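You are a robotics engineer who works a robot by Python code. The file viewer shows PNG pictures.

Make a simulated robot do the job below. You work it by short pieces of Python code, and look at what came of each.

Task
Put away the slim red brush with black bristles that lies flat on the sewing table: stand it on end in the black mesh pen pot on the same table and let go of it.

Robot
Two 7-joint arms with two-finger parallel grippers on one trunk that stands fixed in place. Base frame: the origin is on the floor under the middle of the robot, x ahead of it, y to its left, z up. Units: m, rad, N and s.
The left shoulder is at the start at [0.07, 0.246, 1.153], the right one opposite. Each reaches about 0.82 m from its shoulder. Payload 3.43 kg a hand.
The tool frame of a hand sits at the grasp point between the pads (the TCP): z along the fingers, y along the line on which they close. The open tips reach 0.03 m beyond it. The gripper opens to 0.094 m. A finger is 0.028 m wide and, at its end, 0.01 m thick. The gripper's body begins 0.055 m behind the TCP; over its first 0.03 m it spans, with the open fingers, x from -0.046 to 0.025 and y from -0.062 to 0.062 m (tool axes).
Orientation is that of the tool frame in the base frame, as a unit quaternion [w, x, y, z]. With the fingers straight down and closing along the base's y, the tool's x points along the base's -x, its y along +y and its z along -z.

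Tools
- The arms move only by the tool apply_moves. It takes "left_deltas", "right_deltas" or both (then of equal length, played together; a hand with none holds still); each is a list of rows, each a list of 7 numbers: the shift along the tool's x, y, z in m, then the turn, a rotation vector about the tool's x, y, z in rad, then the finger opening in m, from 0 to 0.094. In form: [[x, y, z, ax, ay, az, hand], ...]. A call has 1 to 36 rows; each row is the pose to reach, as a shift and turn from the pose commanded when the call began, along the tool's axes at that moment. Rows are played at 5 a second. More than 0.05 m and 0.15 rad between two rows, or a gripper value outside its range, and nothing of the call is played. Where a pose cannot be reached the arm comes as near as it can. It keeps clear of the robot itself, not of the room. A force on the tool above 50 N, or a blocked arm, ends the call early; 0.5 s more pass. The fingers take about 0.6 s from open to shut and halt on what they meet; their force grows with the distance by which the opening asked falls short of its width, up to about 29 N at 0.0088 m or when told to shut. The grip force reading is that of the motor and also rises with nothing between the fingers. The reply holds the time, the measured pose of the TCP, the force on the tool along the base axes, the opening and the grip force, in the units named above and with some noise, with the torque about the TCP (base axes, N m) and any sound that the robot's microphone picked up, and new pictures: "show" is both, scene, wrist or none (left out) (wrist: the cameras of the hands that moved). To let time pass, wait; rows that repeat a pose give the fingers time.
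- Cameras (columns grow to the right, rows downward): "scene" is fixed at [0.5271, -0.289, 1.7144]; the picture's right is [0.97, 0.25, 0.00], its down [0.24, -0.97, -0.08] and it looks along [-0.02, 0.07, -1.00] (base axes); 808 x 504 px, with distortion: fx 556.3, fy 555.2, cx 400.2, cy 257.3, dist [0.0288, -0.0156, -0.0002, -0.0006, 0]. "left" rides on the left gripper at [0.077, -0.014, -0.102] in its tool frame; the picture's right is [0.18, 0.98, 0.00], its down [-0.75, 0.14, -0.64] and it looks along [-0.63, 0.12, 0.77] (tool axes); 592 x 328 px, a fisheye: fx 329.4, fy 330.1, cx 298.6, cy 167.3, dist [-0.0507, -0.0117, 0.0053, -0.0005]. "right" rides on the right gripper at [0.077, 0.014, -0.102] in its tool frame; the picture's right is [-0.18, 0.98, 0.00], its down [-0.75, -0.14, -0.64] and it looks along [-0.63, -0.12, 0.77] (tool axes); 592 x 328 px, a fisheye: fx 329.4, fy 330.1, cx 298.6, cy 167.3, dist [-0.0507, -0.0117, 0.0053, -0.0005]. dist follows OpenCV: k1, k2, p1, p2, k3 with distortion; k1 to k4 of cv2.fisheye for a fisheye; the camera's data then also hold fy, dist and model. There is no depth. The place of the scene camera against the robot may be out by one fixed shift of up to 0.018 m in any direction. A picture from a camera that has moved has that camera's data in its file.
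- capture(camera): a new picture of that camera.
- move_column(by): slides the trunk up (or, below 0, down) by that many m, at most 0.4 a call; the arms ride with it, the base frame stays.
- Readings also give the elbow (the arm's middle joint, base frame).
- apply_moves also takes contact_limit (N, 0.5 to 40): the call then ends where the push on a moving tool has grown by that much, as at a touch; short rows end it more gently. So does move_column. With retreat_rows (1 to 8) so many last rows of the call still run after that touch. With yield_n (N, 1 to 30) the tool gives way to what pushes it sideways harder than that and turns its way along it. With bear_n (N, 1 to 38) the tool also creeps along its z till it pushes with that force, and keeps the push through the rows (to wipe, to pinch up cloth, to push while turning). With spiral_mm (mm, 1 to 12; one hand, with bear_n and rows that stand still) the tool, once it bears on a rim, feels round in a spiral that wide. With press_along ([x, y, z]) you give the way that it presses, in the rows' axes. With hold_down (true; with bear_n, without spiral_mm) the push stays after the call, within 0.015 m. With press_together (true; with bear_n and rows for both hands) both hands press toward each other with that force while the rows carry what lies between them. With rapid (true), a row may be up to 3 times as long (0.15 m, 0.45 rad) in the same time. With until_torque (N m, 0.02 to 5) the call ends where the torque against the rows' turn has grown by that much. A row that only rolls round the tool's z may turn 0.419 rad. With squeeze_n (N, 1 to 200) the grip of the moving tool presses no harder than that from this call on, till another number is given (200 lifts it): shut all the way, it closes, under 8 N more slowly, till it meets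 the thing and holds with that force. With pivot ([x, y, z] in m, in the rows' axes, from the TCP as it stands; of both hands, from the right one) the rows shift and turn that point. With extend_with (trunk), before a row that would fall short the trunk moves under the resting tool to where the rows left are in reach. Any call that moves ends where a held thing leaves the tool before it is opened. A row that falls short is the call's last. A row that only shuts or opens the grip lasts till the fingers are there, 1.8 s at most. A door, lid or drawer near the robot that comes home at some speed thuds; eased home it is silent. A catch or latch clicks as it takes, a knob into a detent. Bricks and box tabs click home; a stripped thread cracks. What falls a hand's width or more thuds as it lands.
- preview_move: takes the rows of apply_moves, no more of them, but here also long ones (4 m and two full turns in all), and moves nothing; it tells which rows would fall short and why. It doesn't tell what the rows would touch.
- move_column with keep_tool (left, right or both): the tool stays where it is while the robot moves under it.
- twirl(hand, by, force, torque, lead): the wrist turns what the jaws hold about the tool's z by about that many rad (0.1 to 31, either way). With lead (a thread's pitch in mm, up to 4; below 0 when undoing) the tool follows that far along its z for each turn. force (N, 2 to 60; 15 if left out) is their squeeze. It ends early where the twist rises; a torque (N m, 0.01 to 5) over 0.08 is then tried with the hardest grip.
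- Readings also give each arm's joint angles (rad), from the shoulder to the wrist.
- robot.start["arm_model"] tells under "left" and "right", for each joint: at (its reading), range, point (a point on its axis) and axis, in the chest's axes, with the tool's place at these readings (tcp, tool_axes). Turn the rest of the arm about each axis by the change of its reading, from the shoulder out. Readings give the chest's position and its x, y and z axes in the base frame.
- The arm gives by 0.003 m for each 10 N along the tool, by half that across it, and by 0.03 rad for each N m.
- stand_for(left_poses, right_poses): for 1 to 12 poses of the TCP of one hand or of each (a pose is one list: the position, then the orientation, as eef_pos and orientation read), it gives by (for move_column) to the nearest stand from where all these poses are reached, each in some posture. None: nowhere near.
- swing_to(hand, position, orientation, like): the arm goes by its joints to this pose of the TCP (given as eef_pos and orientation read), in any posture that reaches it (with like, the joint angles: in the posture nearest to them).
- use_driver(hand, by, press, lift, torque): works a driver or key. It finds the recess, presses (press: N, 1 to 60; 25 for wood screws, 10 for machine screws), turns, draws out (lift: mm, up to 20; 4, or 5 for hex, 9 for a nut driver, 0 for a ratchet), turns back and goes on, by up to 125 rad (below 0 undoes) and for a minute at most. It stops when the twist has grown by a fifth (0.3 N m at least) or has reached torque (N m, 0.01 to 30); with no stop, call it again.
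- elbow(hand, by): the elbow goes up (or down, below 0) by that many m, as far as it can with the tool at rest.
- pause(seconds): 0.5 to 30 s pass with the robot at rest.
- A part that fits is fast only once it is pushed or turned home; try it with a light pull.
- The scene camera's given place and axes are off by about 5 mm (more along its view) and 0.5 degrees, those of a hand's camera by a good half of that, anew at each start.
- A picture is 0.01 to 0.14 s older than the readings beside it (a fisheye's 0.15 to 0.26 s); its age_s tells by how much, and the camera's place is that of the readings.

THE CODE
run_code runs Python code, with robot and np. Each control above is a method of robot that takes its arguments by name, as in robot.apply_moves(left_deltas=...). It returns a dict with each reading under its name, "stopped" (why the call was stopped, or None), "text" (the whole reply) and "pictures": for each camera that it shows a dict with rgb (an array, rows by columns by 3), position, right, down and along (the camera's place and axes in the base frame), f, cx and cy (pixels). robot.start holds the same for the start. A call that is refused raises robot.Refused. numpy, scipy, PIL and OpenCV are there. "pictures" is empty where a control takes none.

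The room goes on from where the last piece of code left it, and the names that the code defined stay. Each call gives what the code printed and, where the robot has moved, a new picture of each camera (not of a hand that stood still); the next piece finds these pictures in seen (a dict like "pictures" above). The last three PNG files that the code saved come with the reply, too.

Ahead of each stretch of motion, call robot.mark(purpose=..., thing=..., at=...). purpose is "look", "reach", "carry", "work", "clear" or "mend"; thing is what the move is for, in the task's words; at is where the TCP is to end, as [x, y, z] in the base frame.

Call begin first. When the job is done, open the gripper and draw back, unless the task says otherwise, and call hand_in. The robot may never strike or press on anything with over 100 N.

Request:
begin()

```text
The code runs in /workdir/runs/start0.
clock: 0.0
left_eef_pos: [0.4881, -0.0027, 1.104]
left_orientation: [0.0, 0.0, 1.0, 0.0]
left_contact_force: [0.3, -1.0, -0.1]
left_torque: [-0.02, 0.0, 0.03]
left_grip_width: 0.094
left_grip_force: 0.0
left_joint angles: [2.611, -0.108, 0.63, 1.45, 0.168, -1.426, 1.098]
left_elbow: [0.2368, 0.1959, 1.389]
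right_eef_pos: [0.4224, -0.3654, 1.0658]
right_orientation: [0.0, 0.0, 1.0, 0.001]
right_contact_force: [0.1, 0.3, -0.1]
right_torque: [0.01, -0.01, 0.01]
right_grip_width: 0.0941
right_grip_force: 0.1
right_joint angles: [2.365, 1.395, 1.025, 2.012, 1.045, 2.147, 2.997]
right_elbow: [0.1375, -0.5239, 1.1977]
trunk travel left (down, up): [-0.733, 0.107]
chest position: [-0.0005, -0.0012, 1.1535]
chest axes: [[1.0, -0.0002, -0.0001], [0.0002, 1.0, 0.0002], [0.0001, -0.0002, 1.0]]
at 0 s; pictures: scene, right, left
```

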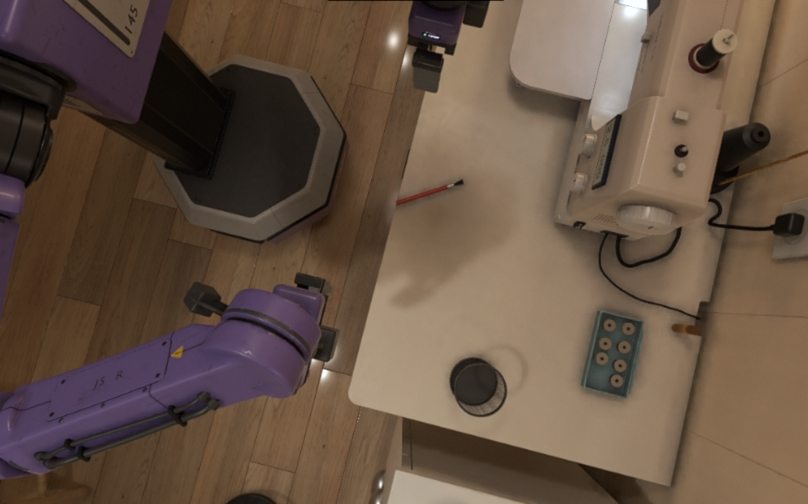

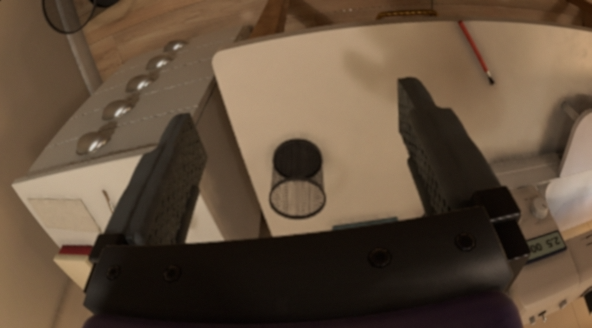

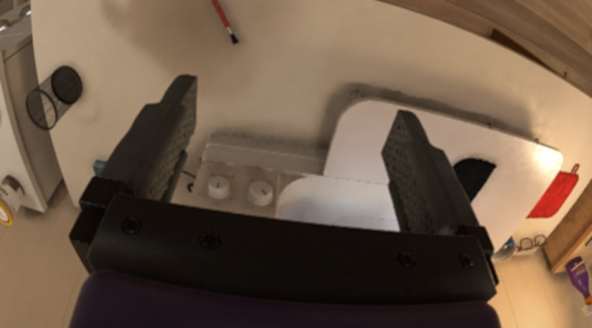

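```python
import numpy as np, cv2
from PIL import Image
S=robot.start
print(S.keys())
for k,p in S['pictures'].items():
    print(k,{a:b for a,b in p.items() if a!='rgb'})
print(S['arm_model'])
def crop(p,box,sc,name):
    im=Image.fromarray(p['rgb']).crop(box); im=im.resize((im.width*sc,im.height*sc),Image.BICUBIC); im.save(name)
crop(S['pictures']['scene'],(380,160,480,220),10,'a.png')
crop(S['pictures']['scene'],(430,335,540,435),8,'b.png')
crop(S['pictures']['right'],(200,0,520,240),4,'c.png')
```

```text
dict_keys(['stopped', 'text', 'clock', 'left_eef_pos', 'left_orientation', 'left_contact_force', 'left_torque', 'left_grip_width', 'left_grip_force', 'left_joint angles', 'left_elbow', 'right_eef_pos', 'right_orientation', 'right_contact_force', 'right_torque', 'right_grip_width', 'right_grip_force', 'right_joint angles', 'right_elbow', 'trunk travel left (down, up)', 'chest position', 'chest axes', 'pictures', 'arm_model'])
scene {'position': array([ 0.5271, -0.289 ,  1.7144]), 'right': array([0.9694, 0.2455, 0.    ]), 'down': array([ 0.2447, -0.9665, -0.0772]), 'along': array([-0.0189,  0.0748, -0.997 ]), 'f': 556.3, 'cx': 400.2, 'cy': 257.3, 'fy': 555.2, 'dist': array([ 0.0288, -0.0156, -0.0002, -0.0006,  0.    ]), 'model': 'radial', 'age_s': 0.099}
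right {'position': array([ 0.3438, -0.3515,  1.1666]), 'right': array([0.1857, 0.9826, 0.0013]), 'down': array([ 0.7533, -0.1432,  0.6418]), 'along': array([ 0.6309, -0.1182, -0.7668]), 'f': 329.4, 'cx': 298.6, 'cy': 167.3, 'fy': 330.1, 'dist': array([-0.0507, -0.0117,  0.0053, -0.0005]), 'model': 'fisheye', 'age_s': 0.23}
left {'position': array([ 0.411 , -0.0175,  1.2052]), 'right': array([-1.838e-01,  9.830e-01, -5.000e-04]), 'down': array([0.7526, 0.1411, 0.6431]), 'along': array([ 0.6323,  0.1178, -0.7657]), 'f': 329.4, 'cx': 298.6, 'cy': 167.3, 'fy': 330.1, 'dist': array([-0.0507, -0.0117,  0.0053, -0.0005]), 'model': 'fisheye', 'age_s': 0.202}
{'left': {'at': [2.61049, -0.10891, 0.62919, 1.45019, 0.16773, -1.42611, 1.09729], 'range': [[-1.15192, 2.96706], [-0.40143, 2.56563], [-2.56563, 2.56563], [0.03491, 2.51327], [-2.86234, 2.86234], [-2.86234, 2.86234], [-3.00197, 3.00197]], 'point': [[0.0699, 0.1773, 0.0], [0.0699, 0.2465, 0.0], [0.1136, 0.2371, 0.0745], [0.2353, 0.1977, 0.2345], [0.3249, 0.1331, 0.223], [0.4888, -0.002, 0.1417], [0.4888, -0.002, 0.0867]], 'axis': [[0.0, -1.0, 0.0002], [-0.8623, 0.0001, 0.5064], [-0.5034, 0.1085, -0.8572], [0.552, 0.8037, -0.2224], [-0.7205, 0.5939, 0.3579], [-0.771, -0.3945, 0.5], [-0.0004, 0.0003, 1.0]], 'slides': [False, False, False, False, False, False, False], 'tcp': [0.4888, -0.0021, -0.0483], 'tool_axes': [[-1.0, 0.0003, -0.0004], [0.0003, 1.0, -0.0003], [0.0004, -0.0003, -1.0]]}, 'right': {'at': [2.36422, 1.39382, 1.02416, 2.01289, 1.04475, 2.1471, 2.9969], 'range': [[-1.15192, 2.96706], [-0.40143, 2.56563], [-2.56563, 2.56563], [0.03491, 2.51327], [-2.86234, 2.86234], [-2.86234, 2.86234], [-3.00197, 3.00197]], 'point': [[0.0699, -0.1768, 0.0001], [0.0699, -0.2461, 0.0001], [0.0806, -0.3316, 0.011], [0.1341, -0.5266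, 0.0435], [0.2368, -0.4915, 0.0668], [0.4222, -0.3648, 0.1029], [0.4222, -0.3648, 0.0479]], 'axis': [[0.0, -1.0, 0.0002], [0.7129, -0.0001, -0.7013], [0.1234, -0.9844, 0.1257], [-0.2502, 0.0917, 0.9639], [0.8152, 0.5571, 0.1586], [0.1253, 0.8568, -0.5001], [0.0002, 0.0, -1.0]], 'slides': [False, False, False, False, False, False, False], 'tcp': [0.4223, -0.3648, -0.0871], 'tool_axes': [[-1.0, 0.0004, -0.0002], [0.0004, 1.0, 0.0], [0.0002, 0.0, -1.0]]}}
at 0 s; pictures: a.png, b.png, c.png
```

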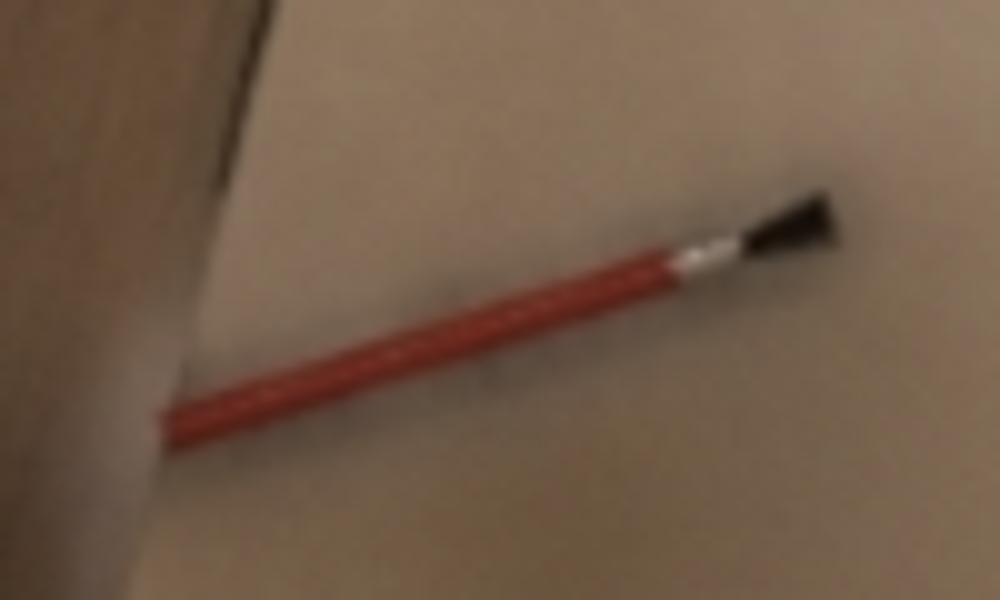

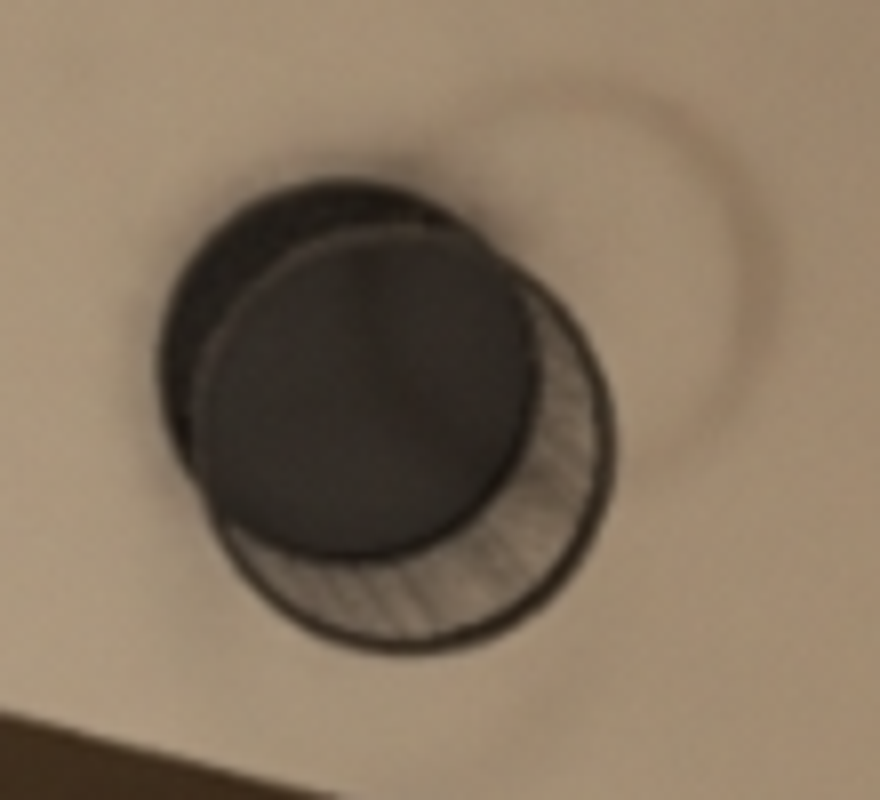

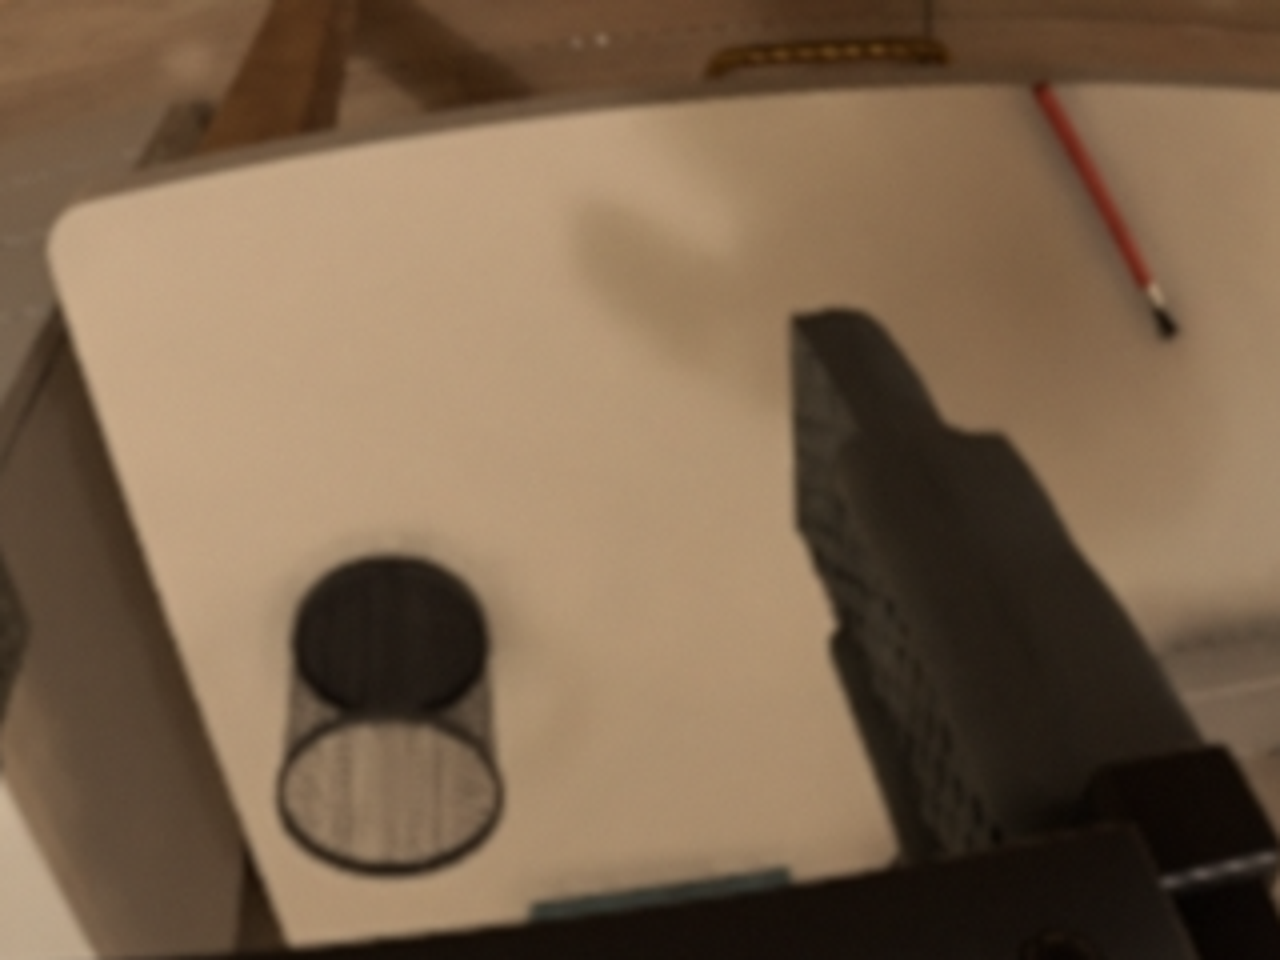

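```python
def ray(p,u,v):
    K=np.array([[p['f'],0,p['cx']],[0,p['fy'],p['cy']],[0,0,1.]])
    pt=np.array([[[u,v]]],float)
    if p['model']=='fisheye': n=cv2.fisheye.undistortPoints(pt,K,np.array(p['dist'],float))[0,0]
    else: n=cv2.undistortPoints(pt,K,np.array(p['dist'],float))[0,0]
    d=n[0]*np.array(p['right'])+n[1]*np.array(p['down'])+np.array(p['along'])
    return np.array(p['position'],float),d/np.linalg.norm(d)
def proj(p,X):
    X=np.atleast_2d(X)-p['position']
    Xc=np.stack([X@p['right'],X@p['down'],X@p['along']],1)
    K=np.array([[p['f'],0,p['cx']],[0,p['fy'],p['cy']],[0,0,1.]])
    if p['model']=='fisheye': return cv2.fisheye.projectPoints(Xc[None],np.zeros(3),np.zeros(3),K,np.array(p['dist'],float))[0][0]
    return cv2.projectPoints(Xc,np.zeros(3),np.zeros(3),K,np.array(p['dist'],float))[0][:,0]
def tri(rs):
    A=sum(np.eye(3)-np.outer(d,d) for o,d in rs); b=sum((np.eye(3)-np.outer(d,d))@o for o,d in rs)
    X=np.linalg.solve(A,b); return X,[round(float(np.linalg.norm(np.cross(X-o,d))),4) for o,d in rs]
def onz(p,u,v,z):
    o,d=ray(p,u,v); return o+d*(z-o[2])/d[2]
P=S['pictures']
crop(P['left'],(190,0,270,60),10,'a.png')
crop(P['left'],(10,50,100,140),10,'b.png')
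crop(P['right'],(440,10,520,100),10,'c.png')
def c2(x,y,box,sc): return box[0]+(x+.5)/sc-.5, box[1]+(y+.5)/sc-.5
print(tri([ray(P['scene'],*c2(833,215,(380,160),10)),ray(P['right'],*c2(1170,336,(200,0),4)),ray(P['left'],236,43)]))
print(tri([ray(P['scene'],*c2(162,432,(380,160),10)),ray(P['right'],*c2(1040,84,(200,0),4))]))
print(tri([ray(P['scene'],*c2(350,370,(430,335),8)),ray(P['right'],*c2(391,636,(200,0),4))]))
print(tri([ray(P['scene'],*c2(405,440,(430,335),8)),ray(P['right'],*c2(390,794,(200,0),4))]))
```

```text
(array([ 0.57909316, -0.07225356,  0.74423214]), [0.0145, 0.0062, 0.0092])
(array([ 0.47885834, -0.12177862,  0.70535169]), [0.0051, 0.0051])
(array([ 0.68448234, -0.40547492,  0.72918696]), [0.0119, 0.0119])
(array([ 0.68262073, -0.40558642,  0.8247532 ]), [0.0116, 0.0116])
at 0 s; pictures: a.png, b.png, c.png
```

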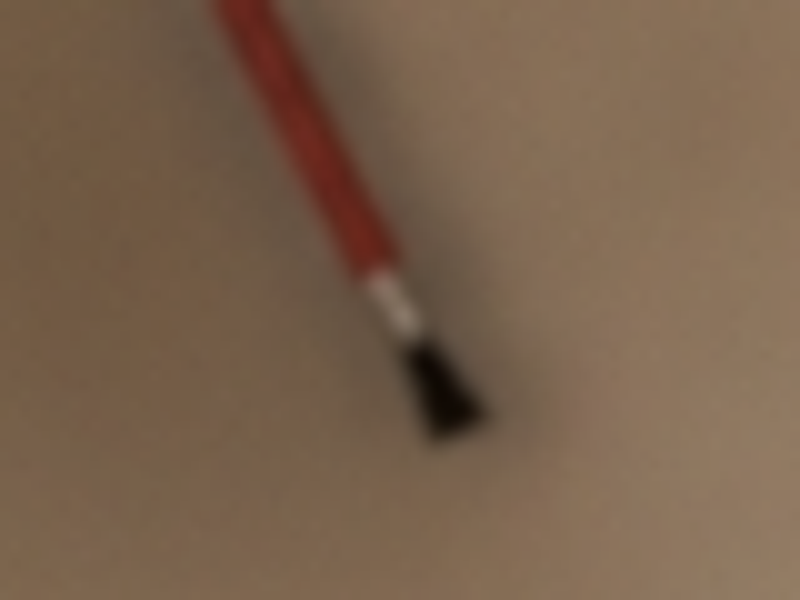

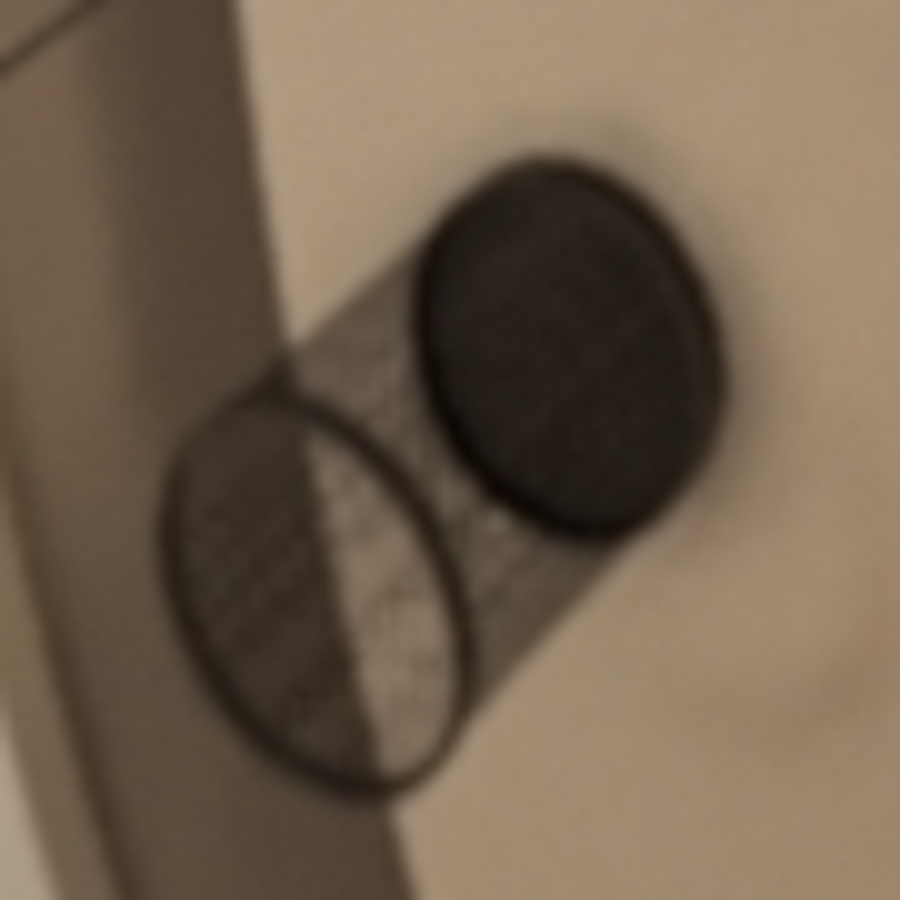

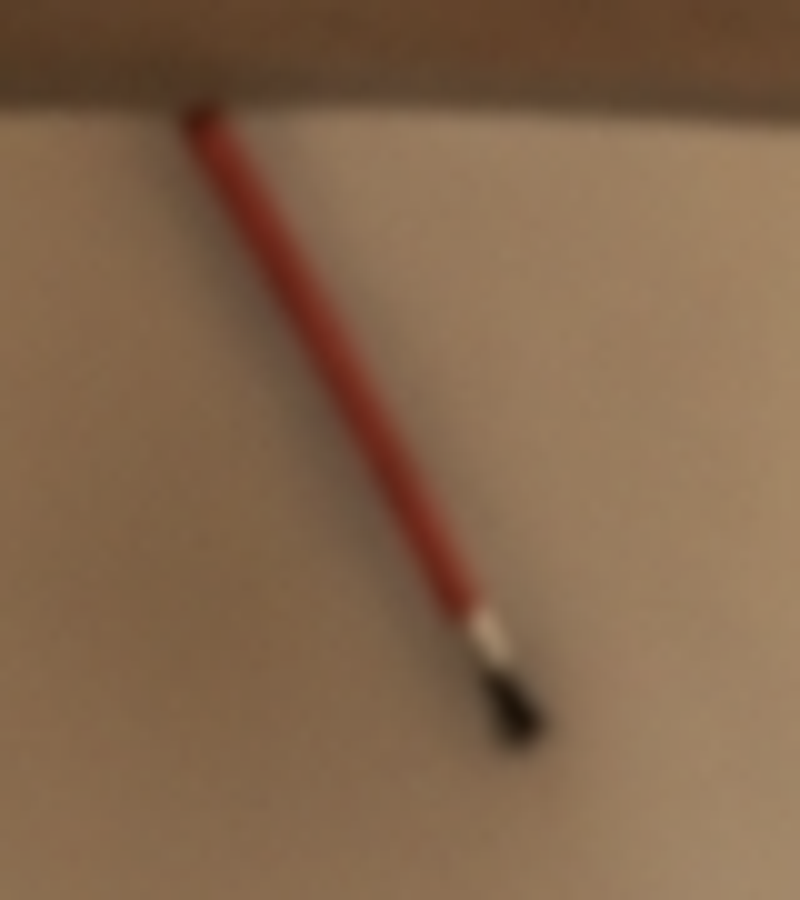

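```python
obs={
'tip':dict(scene=c2(833,215,(380,160),10),right=c2(525,738,(440,10),10),left=c2(460,430,(190,0),10)),
'ferr':dict(scene=c2(677,266,(380,160),10),right=c2(472,612,(440,10),10),left=c2(380,272,(190,0),10)),
'ferr2':dict(scene=c2(742,245,(380,160),10),right=c2(497,668,(440,10),10),left=c2(415,340,(190,0),10)),
'potb':dict(scene=c2(350,370,(430,335),8),right=c2(391,636,(200,0),4),left=c2(570,350,(10,50),10)),
'pott':dict(scene=c2(405,440,(430,335),8),right=c2(390,794,(200,0),4),left=c2(316,594,(10,50),10)),
}
for k,o in obs.items():
    X,r=tri([ray(P[c],*o[c]) for c in ('left','right')])
    print(k,X.round(4),r, onz(P['scene'],*o['scene'],X[2]).round(4))
for z in (0.74,0.75,0.76):
    print(z,onz(P['right'],*c2(202,108,(440,10),10),z),onz(P['right'],*obs['tip']['right'],z),onz(P['scene'],*c2(162,432,(380,160),10),z),onz(P['scene'],*obs['tip']['scene'],z))
```

```text
tip [ 0.5748 -0.0813  0.7465] [0.0011, 0.0011] [ 0.5827 -0.0584  0.7465]
ferr [ 0.5507 -0.0955  0.7485] [0.0011, 0.0011] [ 0.5581 -0.0744  0.7485]
ferr2 [ 0.5609 -0.0893  0.748 ] [0.0012, 0.0012] [ 0.5683 -0.0678  0.748 ]
potb [ 0.6766 -0.4159  0.7388] [0.0003, 0.0003] [ 0.6836 -0.3926  0.7388]
pott [ 0.6765 -0.416   0.8292] [0.0013, 0.0013] [ 0.6827 -0.3934  0.8292]
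0.74 [ 0.47120996 -0.14263619  0.74      ] [ 0.57962867 -0.07710726  0.74      ] [ 0.47718877 -0.12377965  0.74      ] [ 0.5830357  -0.05680751  0.74      ]
0.75 [ 0.46822332 -0.1475322   0.75      ] [ 0.57410057 -0.08353935  0.75      ] [ 0.47770099 -0.12547526  0.75      ] [ 0.58246164 -0.05919044  0.75      ]
0.76 [ 0.46523668 -0.15242821  0.76      ] [ 0.56857248 -0.08997143  0.76      ] [ 0.47821322 -0.12717087  0.76      ] [ 0.58188759 -0.06157336  0.76      ]
at 0 s; pictures: none, as the robot has not moved
```

```python
from scipy.spatial.transform import Rotation as Rot, Slerp
def q2R(q): return Rot.from_quat([q[1],q[2],q[3],q[0]]).as_matrix()
def R2q(R):
    q=Rot.from_matrix(R).as_quat(); return [q[3],q[0],q[1],q[2]]
def avg(cam,n=8):
    ps=[robot.capture(camera=cam)['pictures'][cam] for i in range(n)]
    p=dict(ps[0]); p['rgb']=np.mean([q['rgb'].astype(float) for q in ps],0).round().astype(np.uint8)
    for k in ('position','right','down','along'): p[k]=np.mean([q[k] for q in ps],0)
    return p
A0={c:avg(c,6) for c in ('scene','right','left')}
def gam(p,g=0.55):
    q=dict(p); q['rgb']=(255*(p['rgb']/255.)**g).astype(np.uint8); return q
crop(gam(A0['right']),(380,60,540,260),6,'a.png')
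crop(gam(A0['right']),(80,100,240,270),6,'b.png')
crop(gam(A0['scene']),(160,250,360,410),5,'c.png')
```

```text
at 0 s; pictures: a.png, b.png, c.png
```

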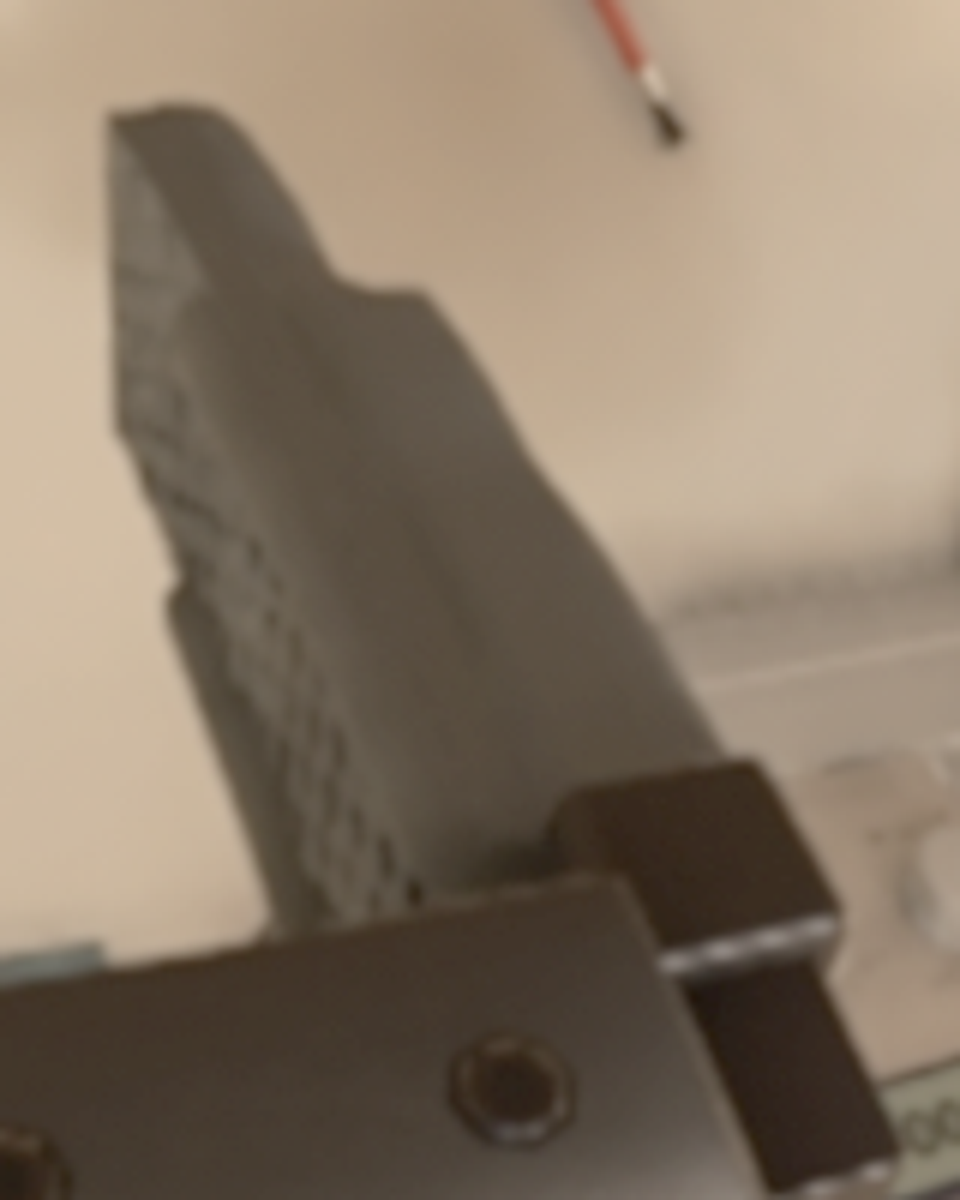

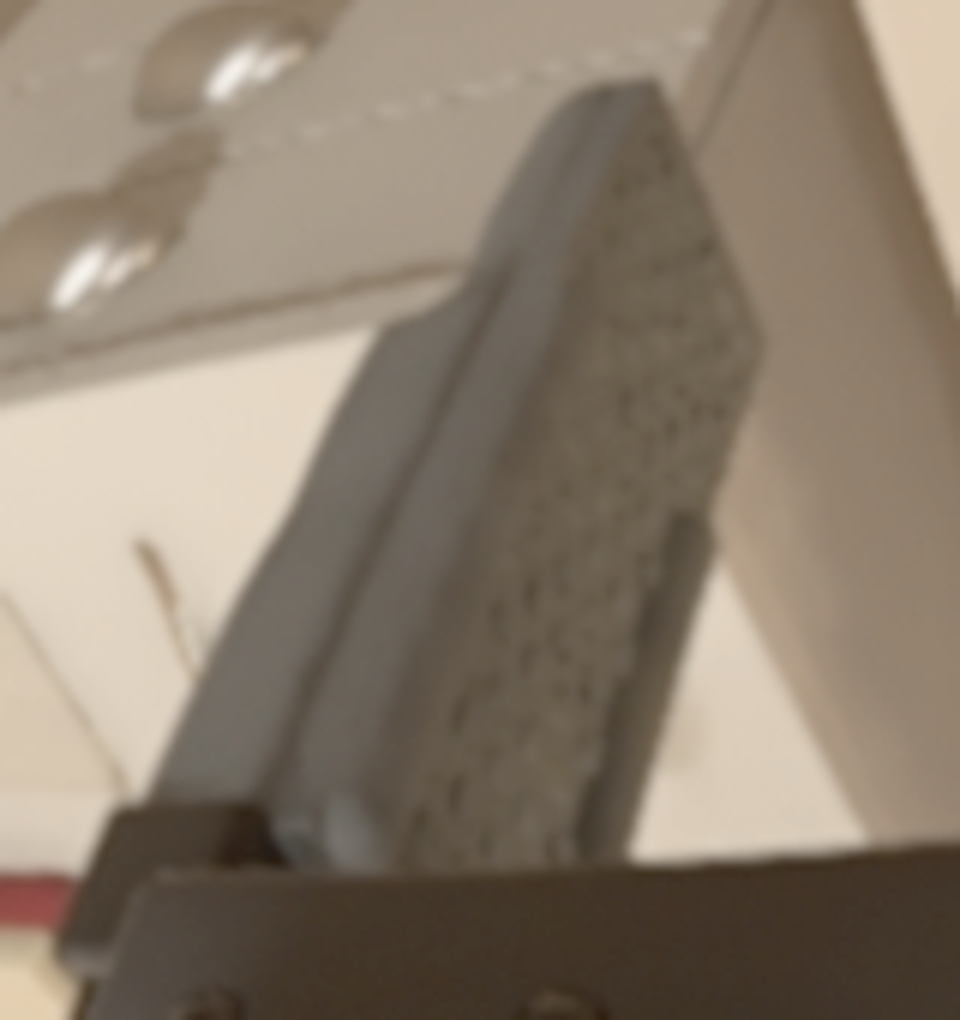

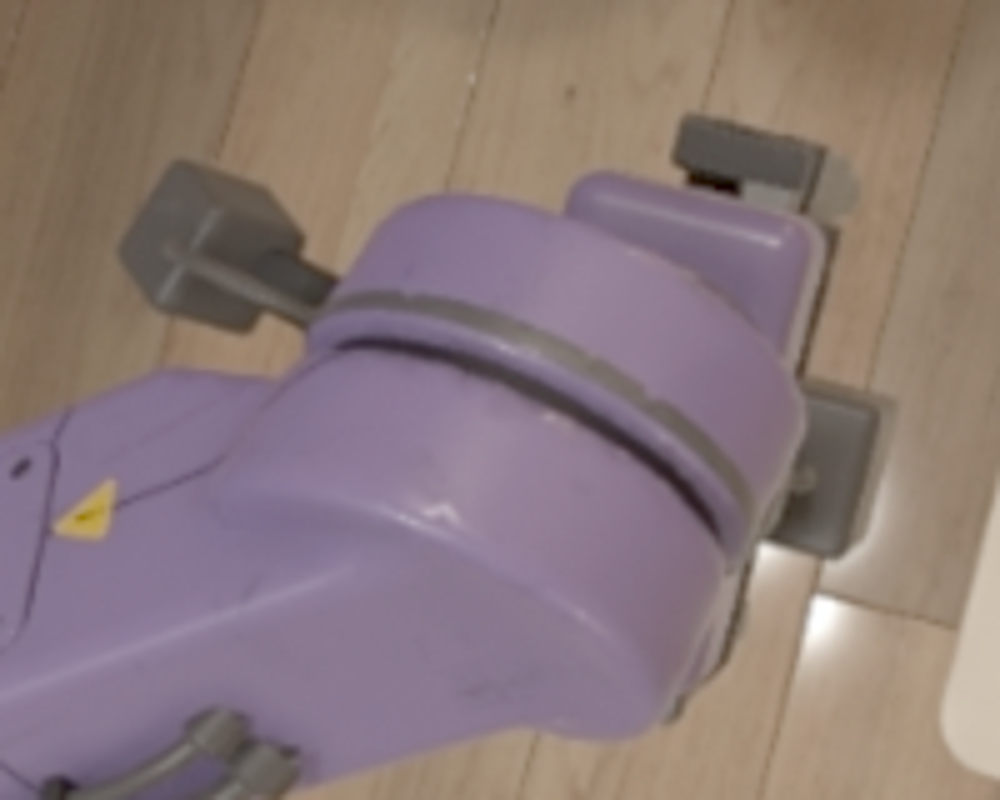

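```python
R0=q2R(S['right_orientation']); p0=np.array(S['right_eef_pos'])
def tool_on_y(p,uv,y,R,t):
    o,d=ray(p,*uv); o=R.T@(o-t); d=R.T@d
    return o+d*(y-o[1])/d[1]
for xy in [(108,115),(117,432),(182,575),(208,285),(168,600)]:
    print('+',tool_on_y(A0['right'],c2(*xy,(380,60),6),0.047,R0,p0).round(4))
for xy in [(655,80),(765,345),(712,510),(560,300)]:
    print('-',tool_on_y(A0['right'],c2(*xy,(80,100),6),-0.047,R0,p0).round(4))
from scipy.ndimage import map_coordinates
from scipy.optimize import minimize
th=np.linspace(0,2*np.pi,180,endpoint=False)
def circ(c,r): return np.stack([c[0]+r*np.cos(th),c[1]+r*np.sin(th),c[2]+0*th],1)
def dark(p,X):
    uv=proj(p,X); g=p['rgb'].astype(float).mean(2)
    return map_coordinates(g,[uv[:,1],uv[:,0]],order=3).mean()
def f(x): return sum(dark(A0[c],circ(x[:3],x[3])) for c in ('left','right'))+dark(A0['scene'],circ(x[:3]+np.array([x[4],x[5],0]),x[3]))
x0=np.array([.6765,-.416,.8292,.041,.0065,.0226])
r=minimize(f,x0,method='Nelder-Mead',options=dict(initial_simplex=np.vstack([x0,x0+np.eye(6)*.001]),xatol=1e-5,fatol=1e-3))
print(r.x)
def overlay(p,box,sc,name,curves):
    im=Image.fromarray(p['rgb']).crop(box); im=np.array(im.resize((im.width*sc,im.height*sc),Image.BICUBIC))
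    for X in curves:
        for u,v in proj(p,X):
            cv2.circle(im,(int(round((u-box[0]+.5)*sc-.5)),int(round((v-box[1]+.5)*sc-.5))),1,(0,255,0),-1)
    Image.fromarray(im).save(name)
x=r.x; cs=[circ(x[:3],x[3]),circ([x[0],x[1],0.740],x[3])]
overlay(A0['right'],(255,125,340,230),8,'a.png',cs)
overlay(A0['left'],(10,50,100,140),8,'b.png',cs)
overlay(A0['scene'],(430,335,540,435),8,'c.png',[c+np.array([x[4],x[5],0]) for c in cs])
```

```text
+ [0.0125 0.047  0.0316]
+ [-0.0167  0.047   0.0315]
+ [-0.0156  0.047   0.0107]
+ [0.0124 0.047  0.0057]
+ [-0.021   0.047   0.0144]
- [ 0.0185 -0.047   0.0208]
- [-0.0067 -0.047   0.0204]
- [-0.0069 -0.047   0.0012]
- [ 0.0171 -0.047  -0.0045]
[ 0.67702603 -0.41638347  0.83029035  0.03932573  0.0051789   0.02284199]
at 0 s; pictures: a.png, b.png, c.png
```

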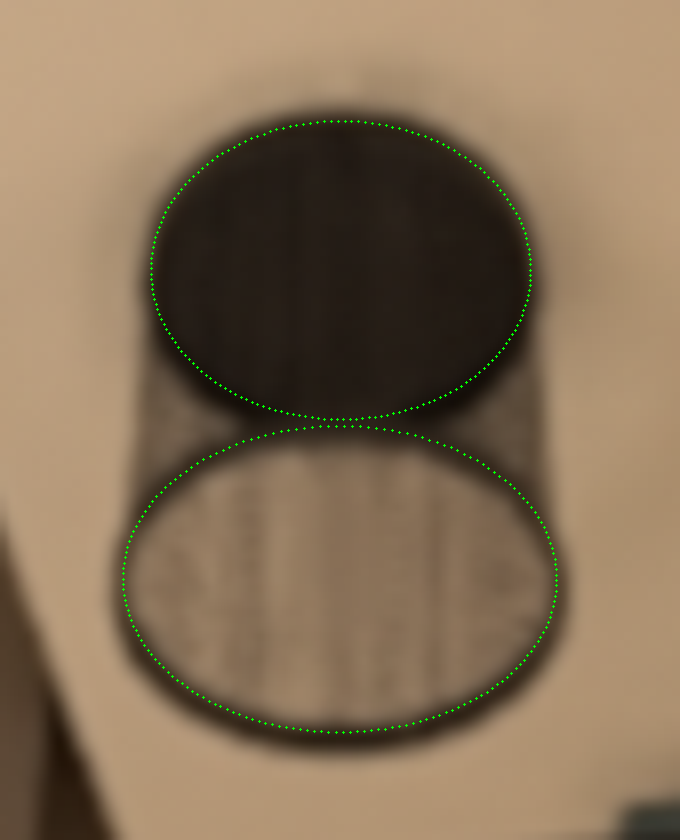

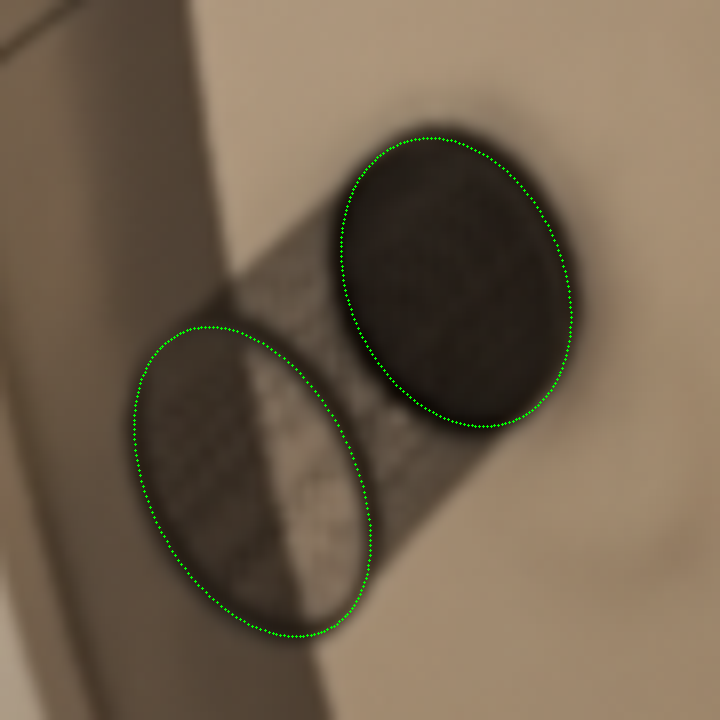

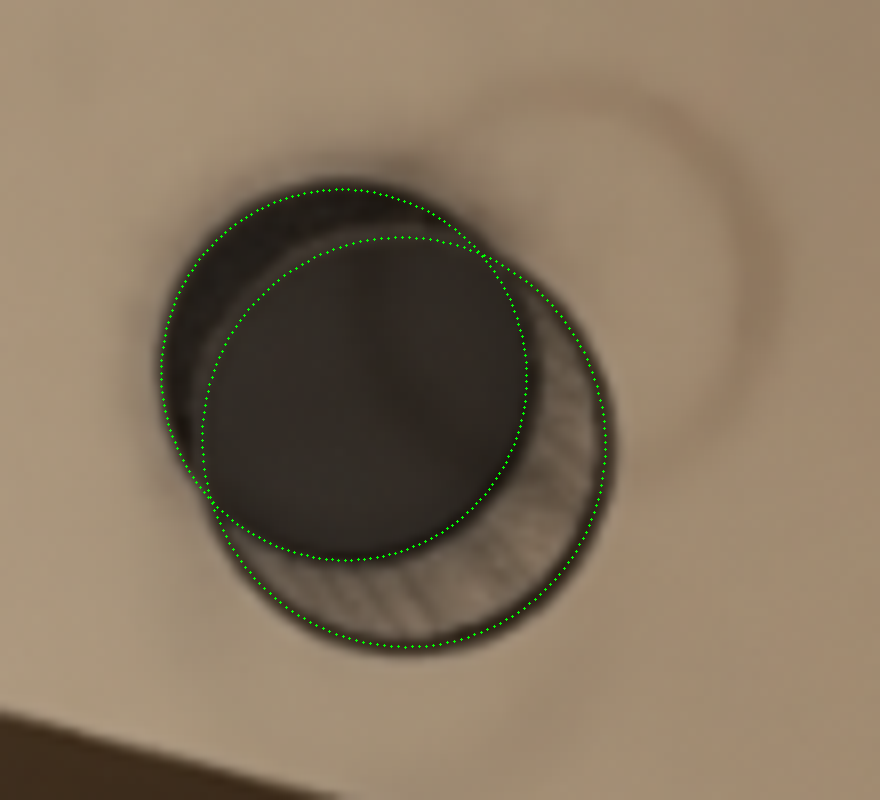

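```python
Z=np.array([0,0,1.])
E=np.array([0.469,-0.1455,0.7465]); T=np.array([0.5748,-0.0813,0.7465])
u=(T-E)/np.linalg.norm(T-E); print(u,np.linalg.norm(T-E),np.degrees(np.arctan2(u[1],u[0])))
def graspR(u,a):
    h=-u; z=-np.cos(a)*Z+np.sin(a)*h; x=np.cos(a)*h+np.sin(a)*Z
    return np.stack([x,np.cross(z,x),z],1)
def placeR(yaw,pitch):
    f=np.array([np.cos(yaw),np.sin(yaw),0]); z=np.cos(pitch)*f-np.sin(pitch)*Z; x=-np.cos(pitch)*Z-np.sin(pitch)*f
    return np.stack([x,np.cross(z,x),z],1)
CORNER=np.array([-0.014,0,0.03])
def rows_from(p,R,poses):
    return [[*map(float,R.T@(q-p)),*map(float,Rot.from_matrix(R.T@Q).as_rotvec()),float(g)] for q,Q,g in poses]
for a in (15,20,25,30):
    Rg=graspR(u,np.radians(a)); C=E+0.096*u; C[2]=0.743
    pg=C-Rg@CORNER
    r=robot.preview_move(right_deltas=rows_from(p0,R0,[(pg+0.05*Z,Rg,0.04),(pg,Rg,0.04)]))
    print(a,pg.round(4),r['text'])
print(r.keys())
```

```text
[0.85491551 0.51876726 0.        ] 0.12375491909415157 31.249597849996622
15 [ 0.5461 -0.0987  0.7756] every row is in reach
20 [ 0.5486 -0.0972  0.776 ] every row is in reach
25 [ 0.5511 -0.0957  0.7761] every row is in reach
30 [ 0.5535 -0.0942  0.776 ] right hand would fall short: row 2 (row 2: the arm is stretched; short by 0.027 m and 0.0 rad; the last pose is in reach with the trunk moved by -0.05 m; with extend_with the robot looks for a place from which the rows are in reach)
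dict_keys(['stopped', 'text', 'right hand would fall short', 'pictures'])
at 0 s; pictures: scene
```

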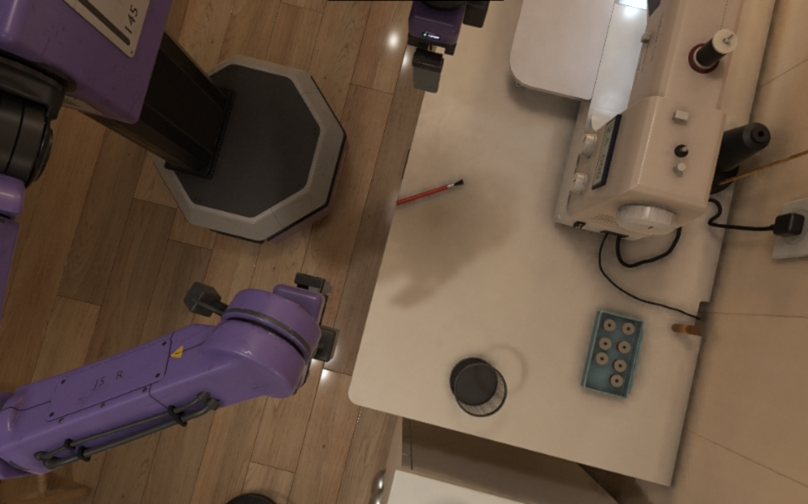

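```python
M=S['arm_model']['right']; chest=np.array(S['chest position'])
at=np.array(M['at']); pts=np.array(M['point']); axs=np.array(M['axis']); rng=np.array(M['range'])
def fk(q):
    R=np.eye(3); t=np.zeros(3); J=[]
    for i in range(7):
        J.append((R@pts[i]+t+chest,R@axs[i]))
        Ri=Rot.from_rotvec(axs[i]/np.linalg.norm(axs[i])*(q[i]-at[i])).as_matrix()
        t=R@(pts[i]-Ri@pts[i])+t; R=R@Ri
    return R@np.array(M['tcp'])+t+chest, R@Rot.from_matrix(np.array(M['tool_axes']).T).as_matrix(), J
def ik(q,p,R):
    q=q.copy()
    for it in range(200):
        pp,RR,J=fk(q); e=np.r_[p-pp,0.3*Rot.from_matrix(R@RR.T).as_rotvec()]
        if np.linalg.norm(e)<1e-5: break
        Jm=np.array([np.r_[np.cross(a,pp-o),0.3*a] for o,a in J]).T
        dq=Jm.T@np.linalg.solve(Jm@Jm.T+1e-4*np.eye(6),e)
        q=np.clip(q+dq*min(1,0.1/np.abs(dq).max()),rng[:,0],rng[:,1])
    return q,np.linalg.norm(e)
def bez(cp,t):
    cp=[np.array(c,float) for c in cp]
    while len(cp)>1: cp=[a*(1-t)+b*t for a,b in zip(cp[:-1],cp[1:])]
    return cp[0]
def slerp(Ra,Rb,t): return Ra@Rot.from_rotvec(t*Rot.from_matrix(Ra.T@Rb).as_rotvec()).as_matrix()
ease=lambda t:t*t*(3-2*t)
a=np.radians(20); Rg=graspR(u,a); C=E+0.096*u; C[2]=0.743; pg=C-Rg@CORNER
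pre=pg+0.045*Z
N=16
path1=[(bez([p0,p0+[0.04,0.06,-0.12],pre+[-0.01,-0.05,0.05],pre],ease(t)),slerp(R0,Rg,ease(t)),0.094+(0.036-0.094)*ease(t)) for t in np.arange(1,N+1)/N]
q=at.copy()
def segd(P,a,b):
    t=np.clip((P-a)@(b-a)/((b-a)@(b-a)),0,1); return np.linalg.norm(P-a-t*(b-a))
LF=[np.array([0.488+dx,-0.065,z]) for dx in (-0.014,0.014) for z in (1.074,1.12,1.16)]
for p,R,g in path1+[(pg,Rg,0)]:
    q,e=ik(q,p,R); J=fk(q)[2]
    print(p.round(3),q.round(2),round(e,4),J[3][0].round(2),J[5][0].round(2),round(min(segd(L,J[3][0],J[5][0]) for L in LF),3))
qg=q
print(robot.preview_move(right_deltas=rows_from(p0,R0,path1))['text'])
POT=np.array([0.677,-0.416,0.833])
for yaw in (30,15,0,-15,-30,-45):
    Rp=placeR(np.radians(yaw),np.radians(16))
    pa=POT+0.125*Z-Rp@CORNER; pb=POT+0.012*Z-Rp@CORNER
    q=qg.copy(); tot=np.zeros(7)
    pth=[(bez([pg,pg+[-0.01,-0.02,0.1],pa+[-0.05,0.1,0.02],pa],t),slerp(Rg,Rp,ease(t)),0) for t in np.arange(1,17)/16]+[(pb,Rp,0)]
    for p,R,g in pth:
        q2,e=ik(q,p,R); tot+=abs(q2-q); qa=q; q=q2
    print(yaw,qa.round(2),q.round(2),tot.round(2),fk(q)[2][3][0].round(2))
    print(robot.preview_move(right_deltas=rows_from(p0,R0,path1+[(pg,Rg,0)]+pth))['text'])
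# sewing machine's nearest parts
for uv,z in [((557,218),0.80),((592,100),0.80),((515,80),0.81),((620,200),1.02),((640,100),1.02)]: print((onz(A0['scene'],*uv,z)-[0.007,0.022,0]).round(3))
```

```text
[ 0.424 -0.363  1.062] [2.32 1.39 1.06 2.01 1.05 2.14 3.  ] 0.0005 [ 0.14 -0.53  1.2 ] [ 0.42 -0.36  1.25] 0.316
[ 0.428 -0.357  1.051] [2.15 1.38 1.2  2.01 1.02 2.13 3.  ] 0.0017 [ 0.14 -0.53  1.19] [ 0.43 -0.36  1.24] 0.306
[ 0.434 -0.346  1.034] [1.89 1.35 1.43 2.   0.98 2.14 3.  ] 0.0019 [ 0.16 -0.52  1.18] [ 0.44 -0.34  1.22] 0.289
[ 0.443 -0.331  1.013] [1.64 1.29 1.64 1.97 0.91 2.15 3.  ] 0.0006 [ 0.18 -0.52  1.16] [ 0.45 -0.33  1.2 ] 0.267
[ 0.455 -0.31   0.989] [1.49 1.2  1.73 1.93 0.86 2.16 3.  ] 0.0 [ 0.2  -0.51  1.15] [ 0.47 -0.31  1.18] 0.241
[ 0.468 -0.285  0.965] [1.42 1.09 1.75 1.87 0.82 2.15 3.  ] 0.0 [ 0.23 -0.49  1.13] [ 0.49 -0.28  1.15] 0.214
[ 0.482 -0.257  0.94 ] [1.39 0.97 1.72 1.79 0.8  2.13 3.  ] 0.0 [ 0.26 -0.47  1.12] [ 0.51 -0.25  1.13] 0.183
[ 0.497 -0.228  0.917] [1.37 0.84 1.68 1.68 0.78 2.12 2.98] 0.0 [ 0.28 -0.44  1.11] [ 0.53 -0.21  1.1 ] 0.152
[ 0.51  -0.198  0.896] [1.36 0.71 1.65 1.56 0.78 2.1  2.95] 0.0 [ 0.3  -0.41  1.11] [ 0.55 -0.18  1.08] 0.125
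[ 0.522 -0.171  0.877] [1.35 0.58 1.62 1.43 0.77 2.1  2.91] 0.0 [ 0.32 -0.38  1.1 ] [ 0.56 -0.15  1.06] 0.106
[ 0.532 -0.147  0.86 ] [1.34 0.46 1.6  1.3  0.78 2.09 2.85] 0.0 [ 0.33 -0.35  1.09] [ 0.58 -0.12  1.04] 0.098
[ 0.539 -0.128  0.846] [1.33 0.36 1.57 1.17 0.78 2.08 2.8 ] 0.0 [ 0.34 -0.32  1.09] [ 0.59 -0.1   1.03] 0.093
[ 0.544 -0.114  0.835] [1.33 0.28 1.55 1.07 0.79 2.08 2.74] 0.0 [ 0.35 -0.3   1.08] [ 0.6  -0.08  1.02] 0.088
[ 0.547 -0.104  0.828] [1.32 0.22 1.53 0.99 0.79 2.08 2.7 ] 0.0 [ 0.35 -0.28  1.08] [ 0.6  -0.07  1.01] 0.085
[ 0.548 -0.099  0.823] [1.32 0.19 1.52 0.93 0.8  2.08 2.67] 0.0 [ 0.35 -0.27  1.08] [ 0.6  -0.07  1.  ] 0.083
[ 0.549 -0.097  0.821] [1.31 0.17 1.52 0.92 0.8  2.08 2.65] 0.0 [ 0.35 -0.27  1.08] [ 0.6  -0.06  1.  ] 0.082
[ 0.549 -0.097  0.776] [1.23 0.11 1.53 0.78 0.79 1.99 2.65] 0.0 [ 0.34 -0.25  1.06] [ 0.6  -0.06  0.95] 0.106
every row is in reach
30 [0.52 1.14 2.57 1.35 2.23 0.61 1.72] [0.47 0.92 2.57 1.07 2.36 0.69 1.32] [0.96 1.55 1.04 1.79 1.65 1.85 1.98] [ 0.18 -0.47  1.  ]
every row is in reach
15 [0.43 1.22 2.54 1.58 1.53 0.18 2.76] [0.33 0.98 2.57 1.33 2.53 0.18 1.53] [1.37 1.35 1.09 1.72 2.4  1.85 1.83] [ 0.15 -0.48  1.  ]
right hand would fall short: row 33 (row 33: joint 7 at its end (1 is at the shoulder); short by 0.007 m and 0.0 rad; another posture of the arm reaches the last pose; with extend_with the robot looks for a place from which the rows are in reach)
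0 [ 1.03  1.32  1.77  1.73  2.86 -0.48  1.79] [ 0.77  1.13  1.85  1.49  2.52 -0.46  2.27] [3.81 3.79 1.9  2.   3.75 3.25 2.32] [ 0.18 -0.5   1.05]
right hand would fall short: row 26, 27, 28, 29, 30, 31, 32, 33, 34 (row 26: joint 3, 7 at its end (1 is at the shoulder); short by 0.007 m and 0.052 rad; another posture of the arm reaches the last pose; with extend_with the robot looks for a place from which the rows are in reach)
-15 [-1.15  2.28  1.55  1.04  1.46  2.86 -3.  ] [-1.15  2.09  1.62  0.78  1.39  2.86 -3.  ] [2.52 3.08 2.5  3.03 2.9  2.78 6.36] [ 0.18 -0.51  1.2 ]
right hand would fall short: row 26, 27, 28, 29, 30, 31, 32, 33, 34 (row 26: joint 3, 7 at its end (1 is at the shoulder); short by 0.01 m and 0.07 rad; another posture of the arm reaches the last pose; with extend_with the robot looks for a place from which the rows are in reach)
-30 [-0.27  0.08  2.57  2.45 -0.44  1.02  3.  ] [-0.4  -0.15  2.57  2.36 -0.27  0.68  3.  ] [1.79 1.39 1.04 1.76 1.99 1.76 0.36] [-0.02 -0.19  0.88]
right hand would fall short: row 26, 27, 28, 29, 30, 31, 32, 33, 34 (row 26: joint 3, 7 at its end (1 is at the shoulder); short by 0.006 m and 0.035 rad; another posture of the arm reaches the last pose; with extend_with the robot looks for a place from which the rows are in reach)
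-45 [ 0.32  0.35  2.57  1.66 -1.21  1.39  3.  ] [ 0.34  0.3   2.57  1.32 -1.34  1.27  3.  ] [1.14 0.79 1.04 1.59 2.14 1.33 0.36] [ 0.19 -0.32  0.9 ]
right hand would fall short: row 27, 28, 29, 30, 31, 32, 33, 34 (row 27: joint 3, 7 at its end (1 is at the shoulder); short by 0.023 m and 0.157 rad; another posture of the arm reaches the last pose; with extend_with the robot looks for a place from which the rows are in reach)
[ 0.738 -0.115  0.8  ]
[0.75  0.094 0.8  ]
[0.616 0.091 0.81 ]
[ 0.757 -0.121  1.02 ]
[0.753 0.011 1.02 ]
at 0 s; pictures: scene
```

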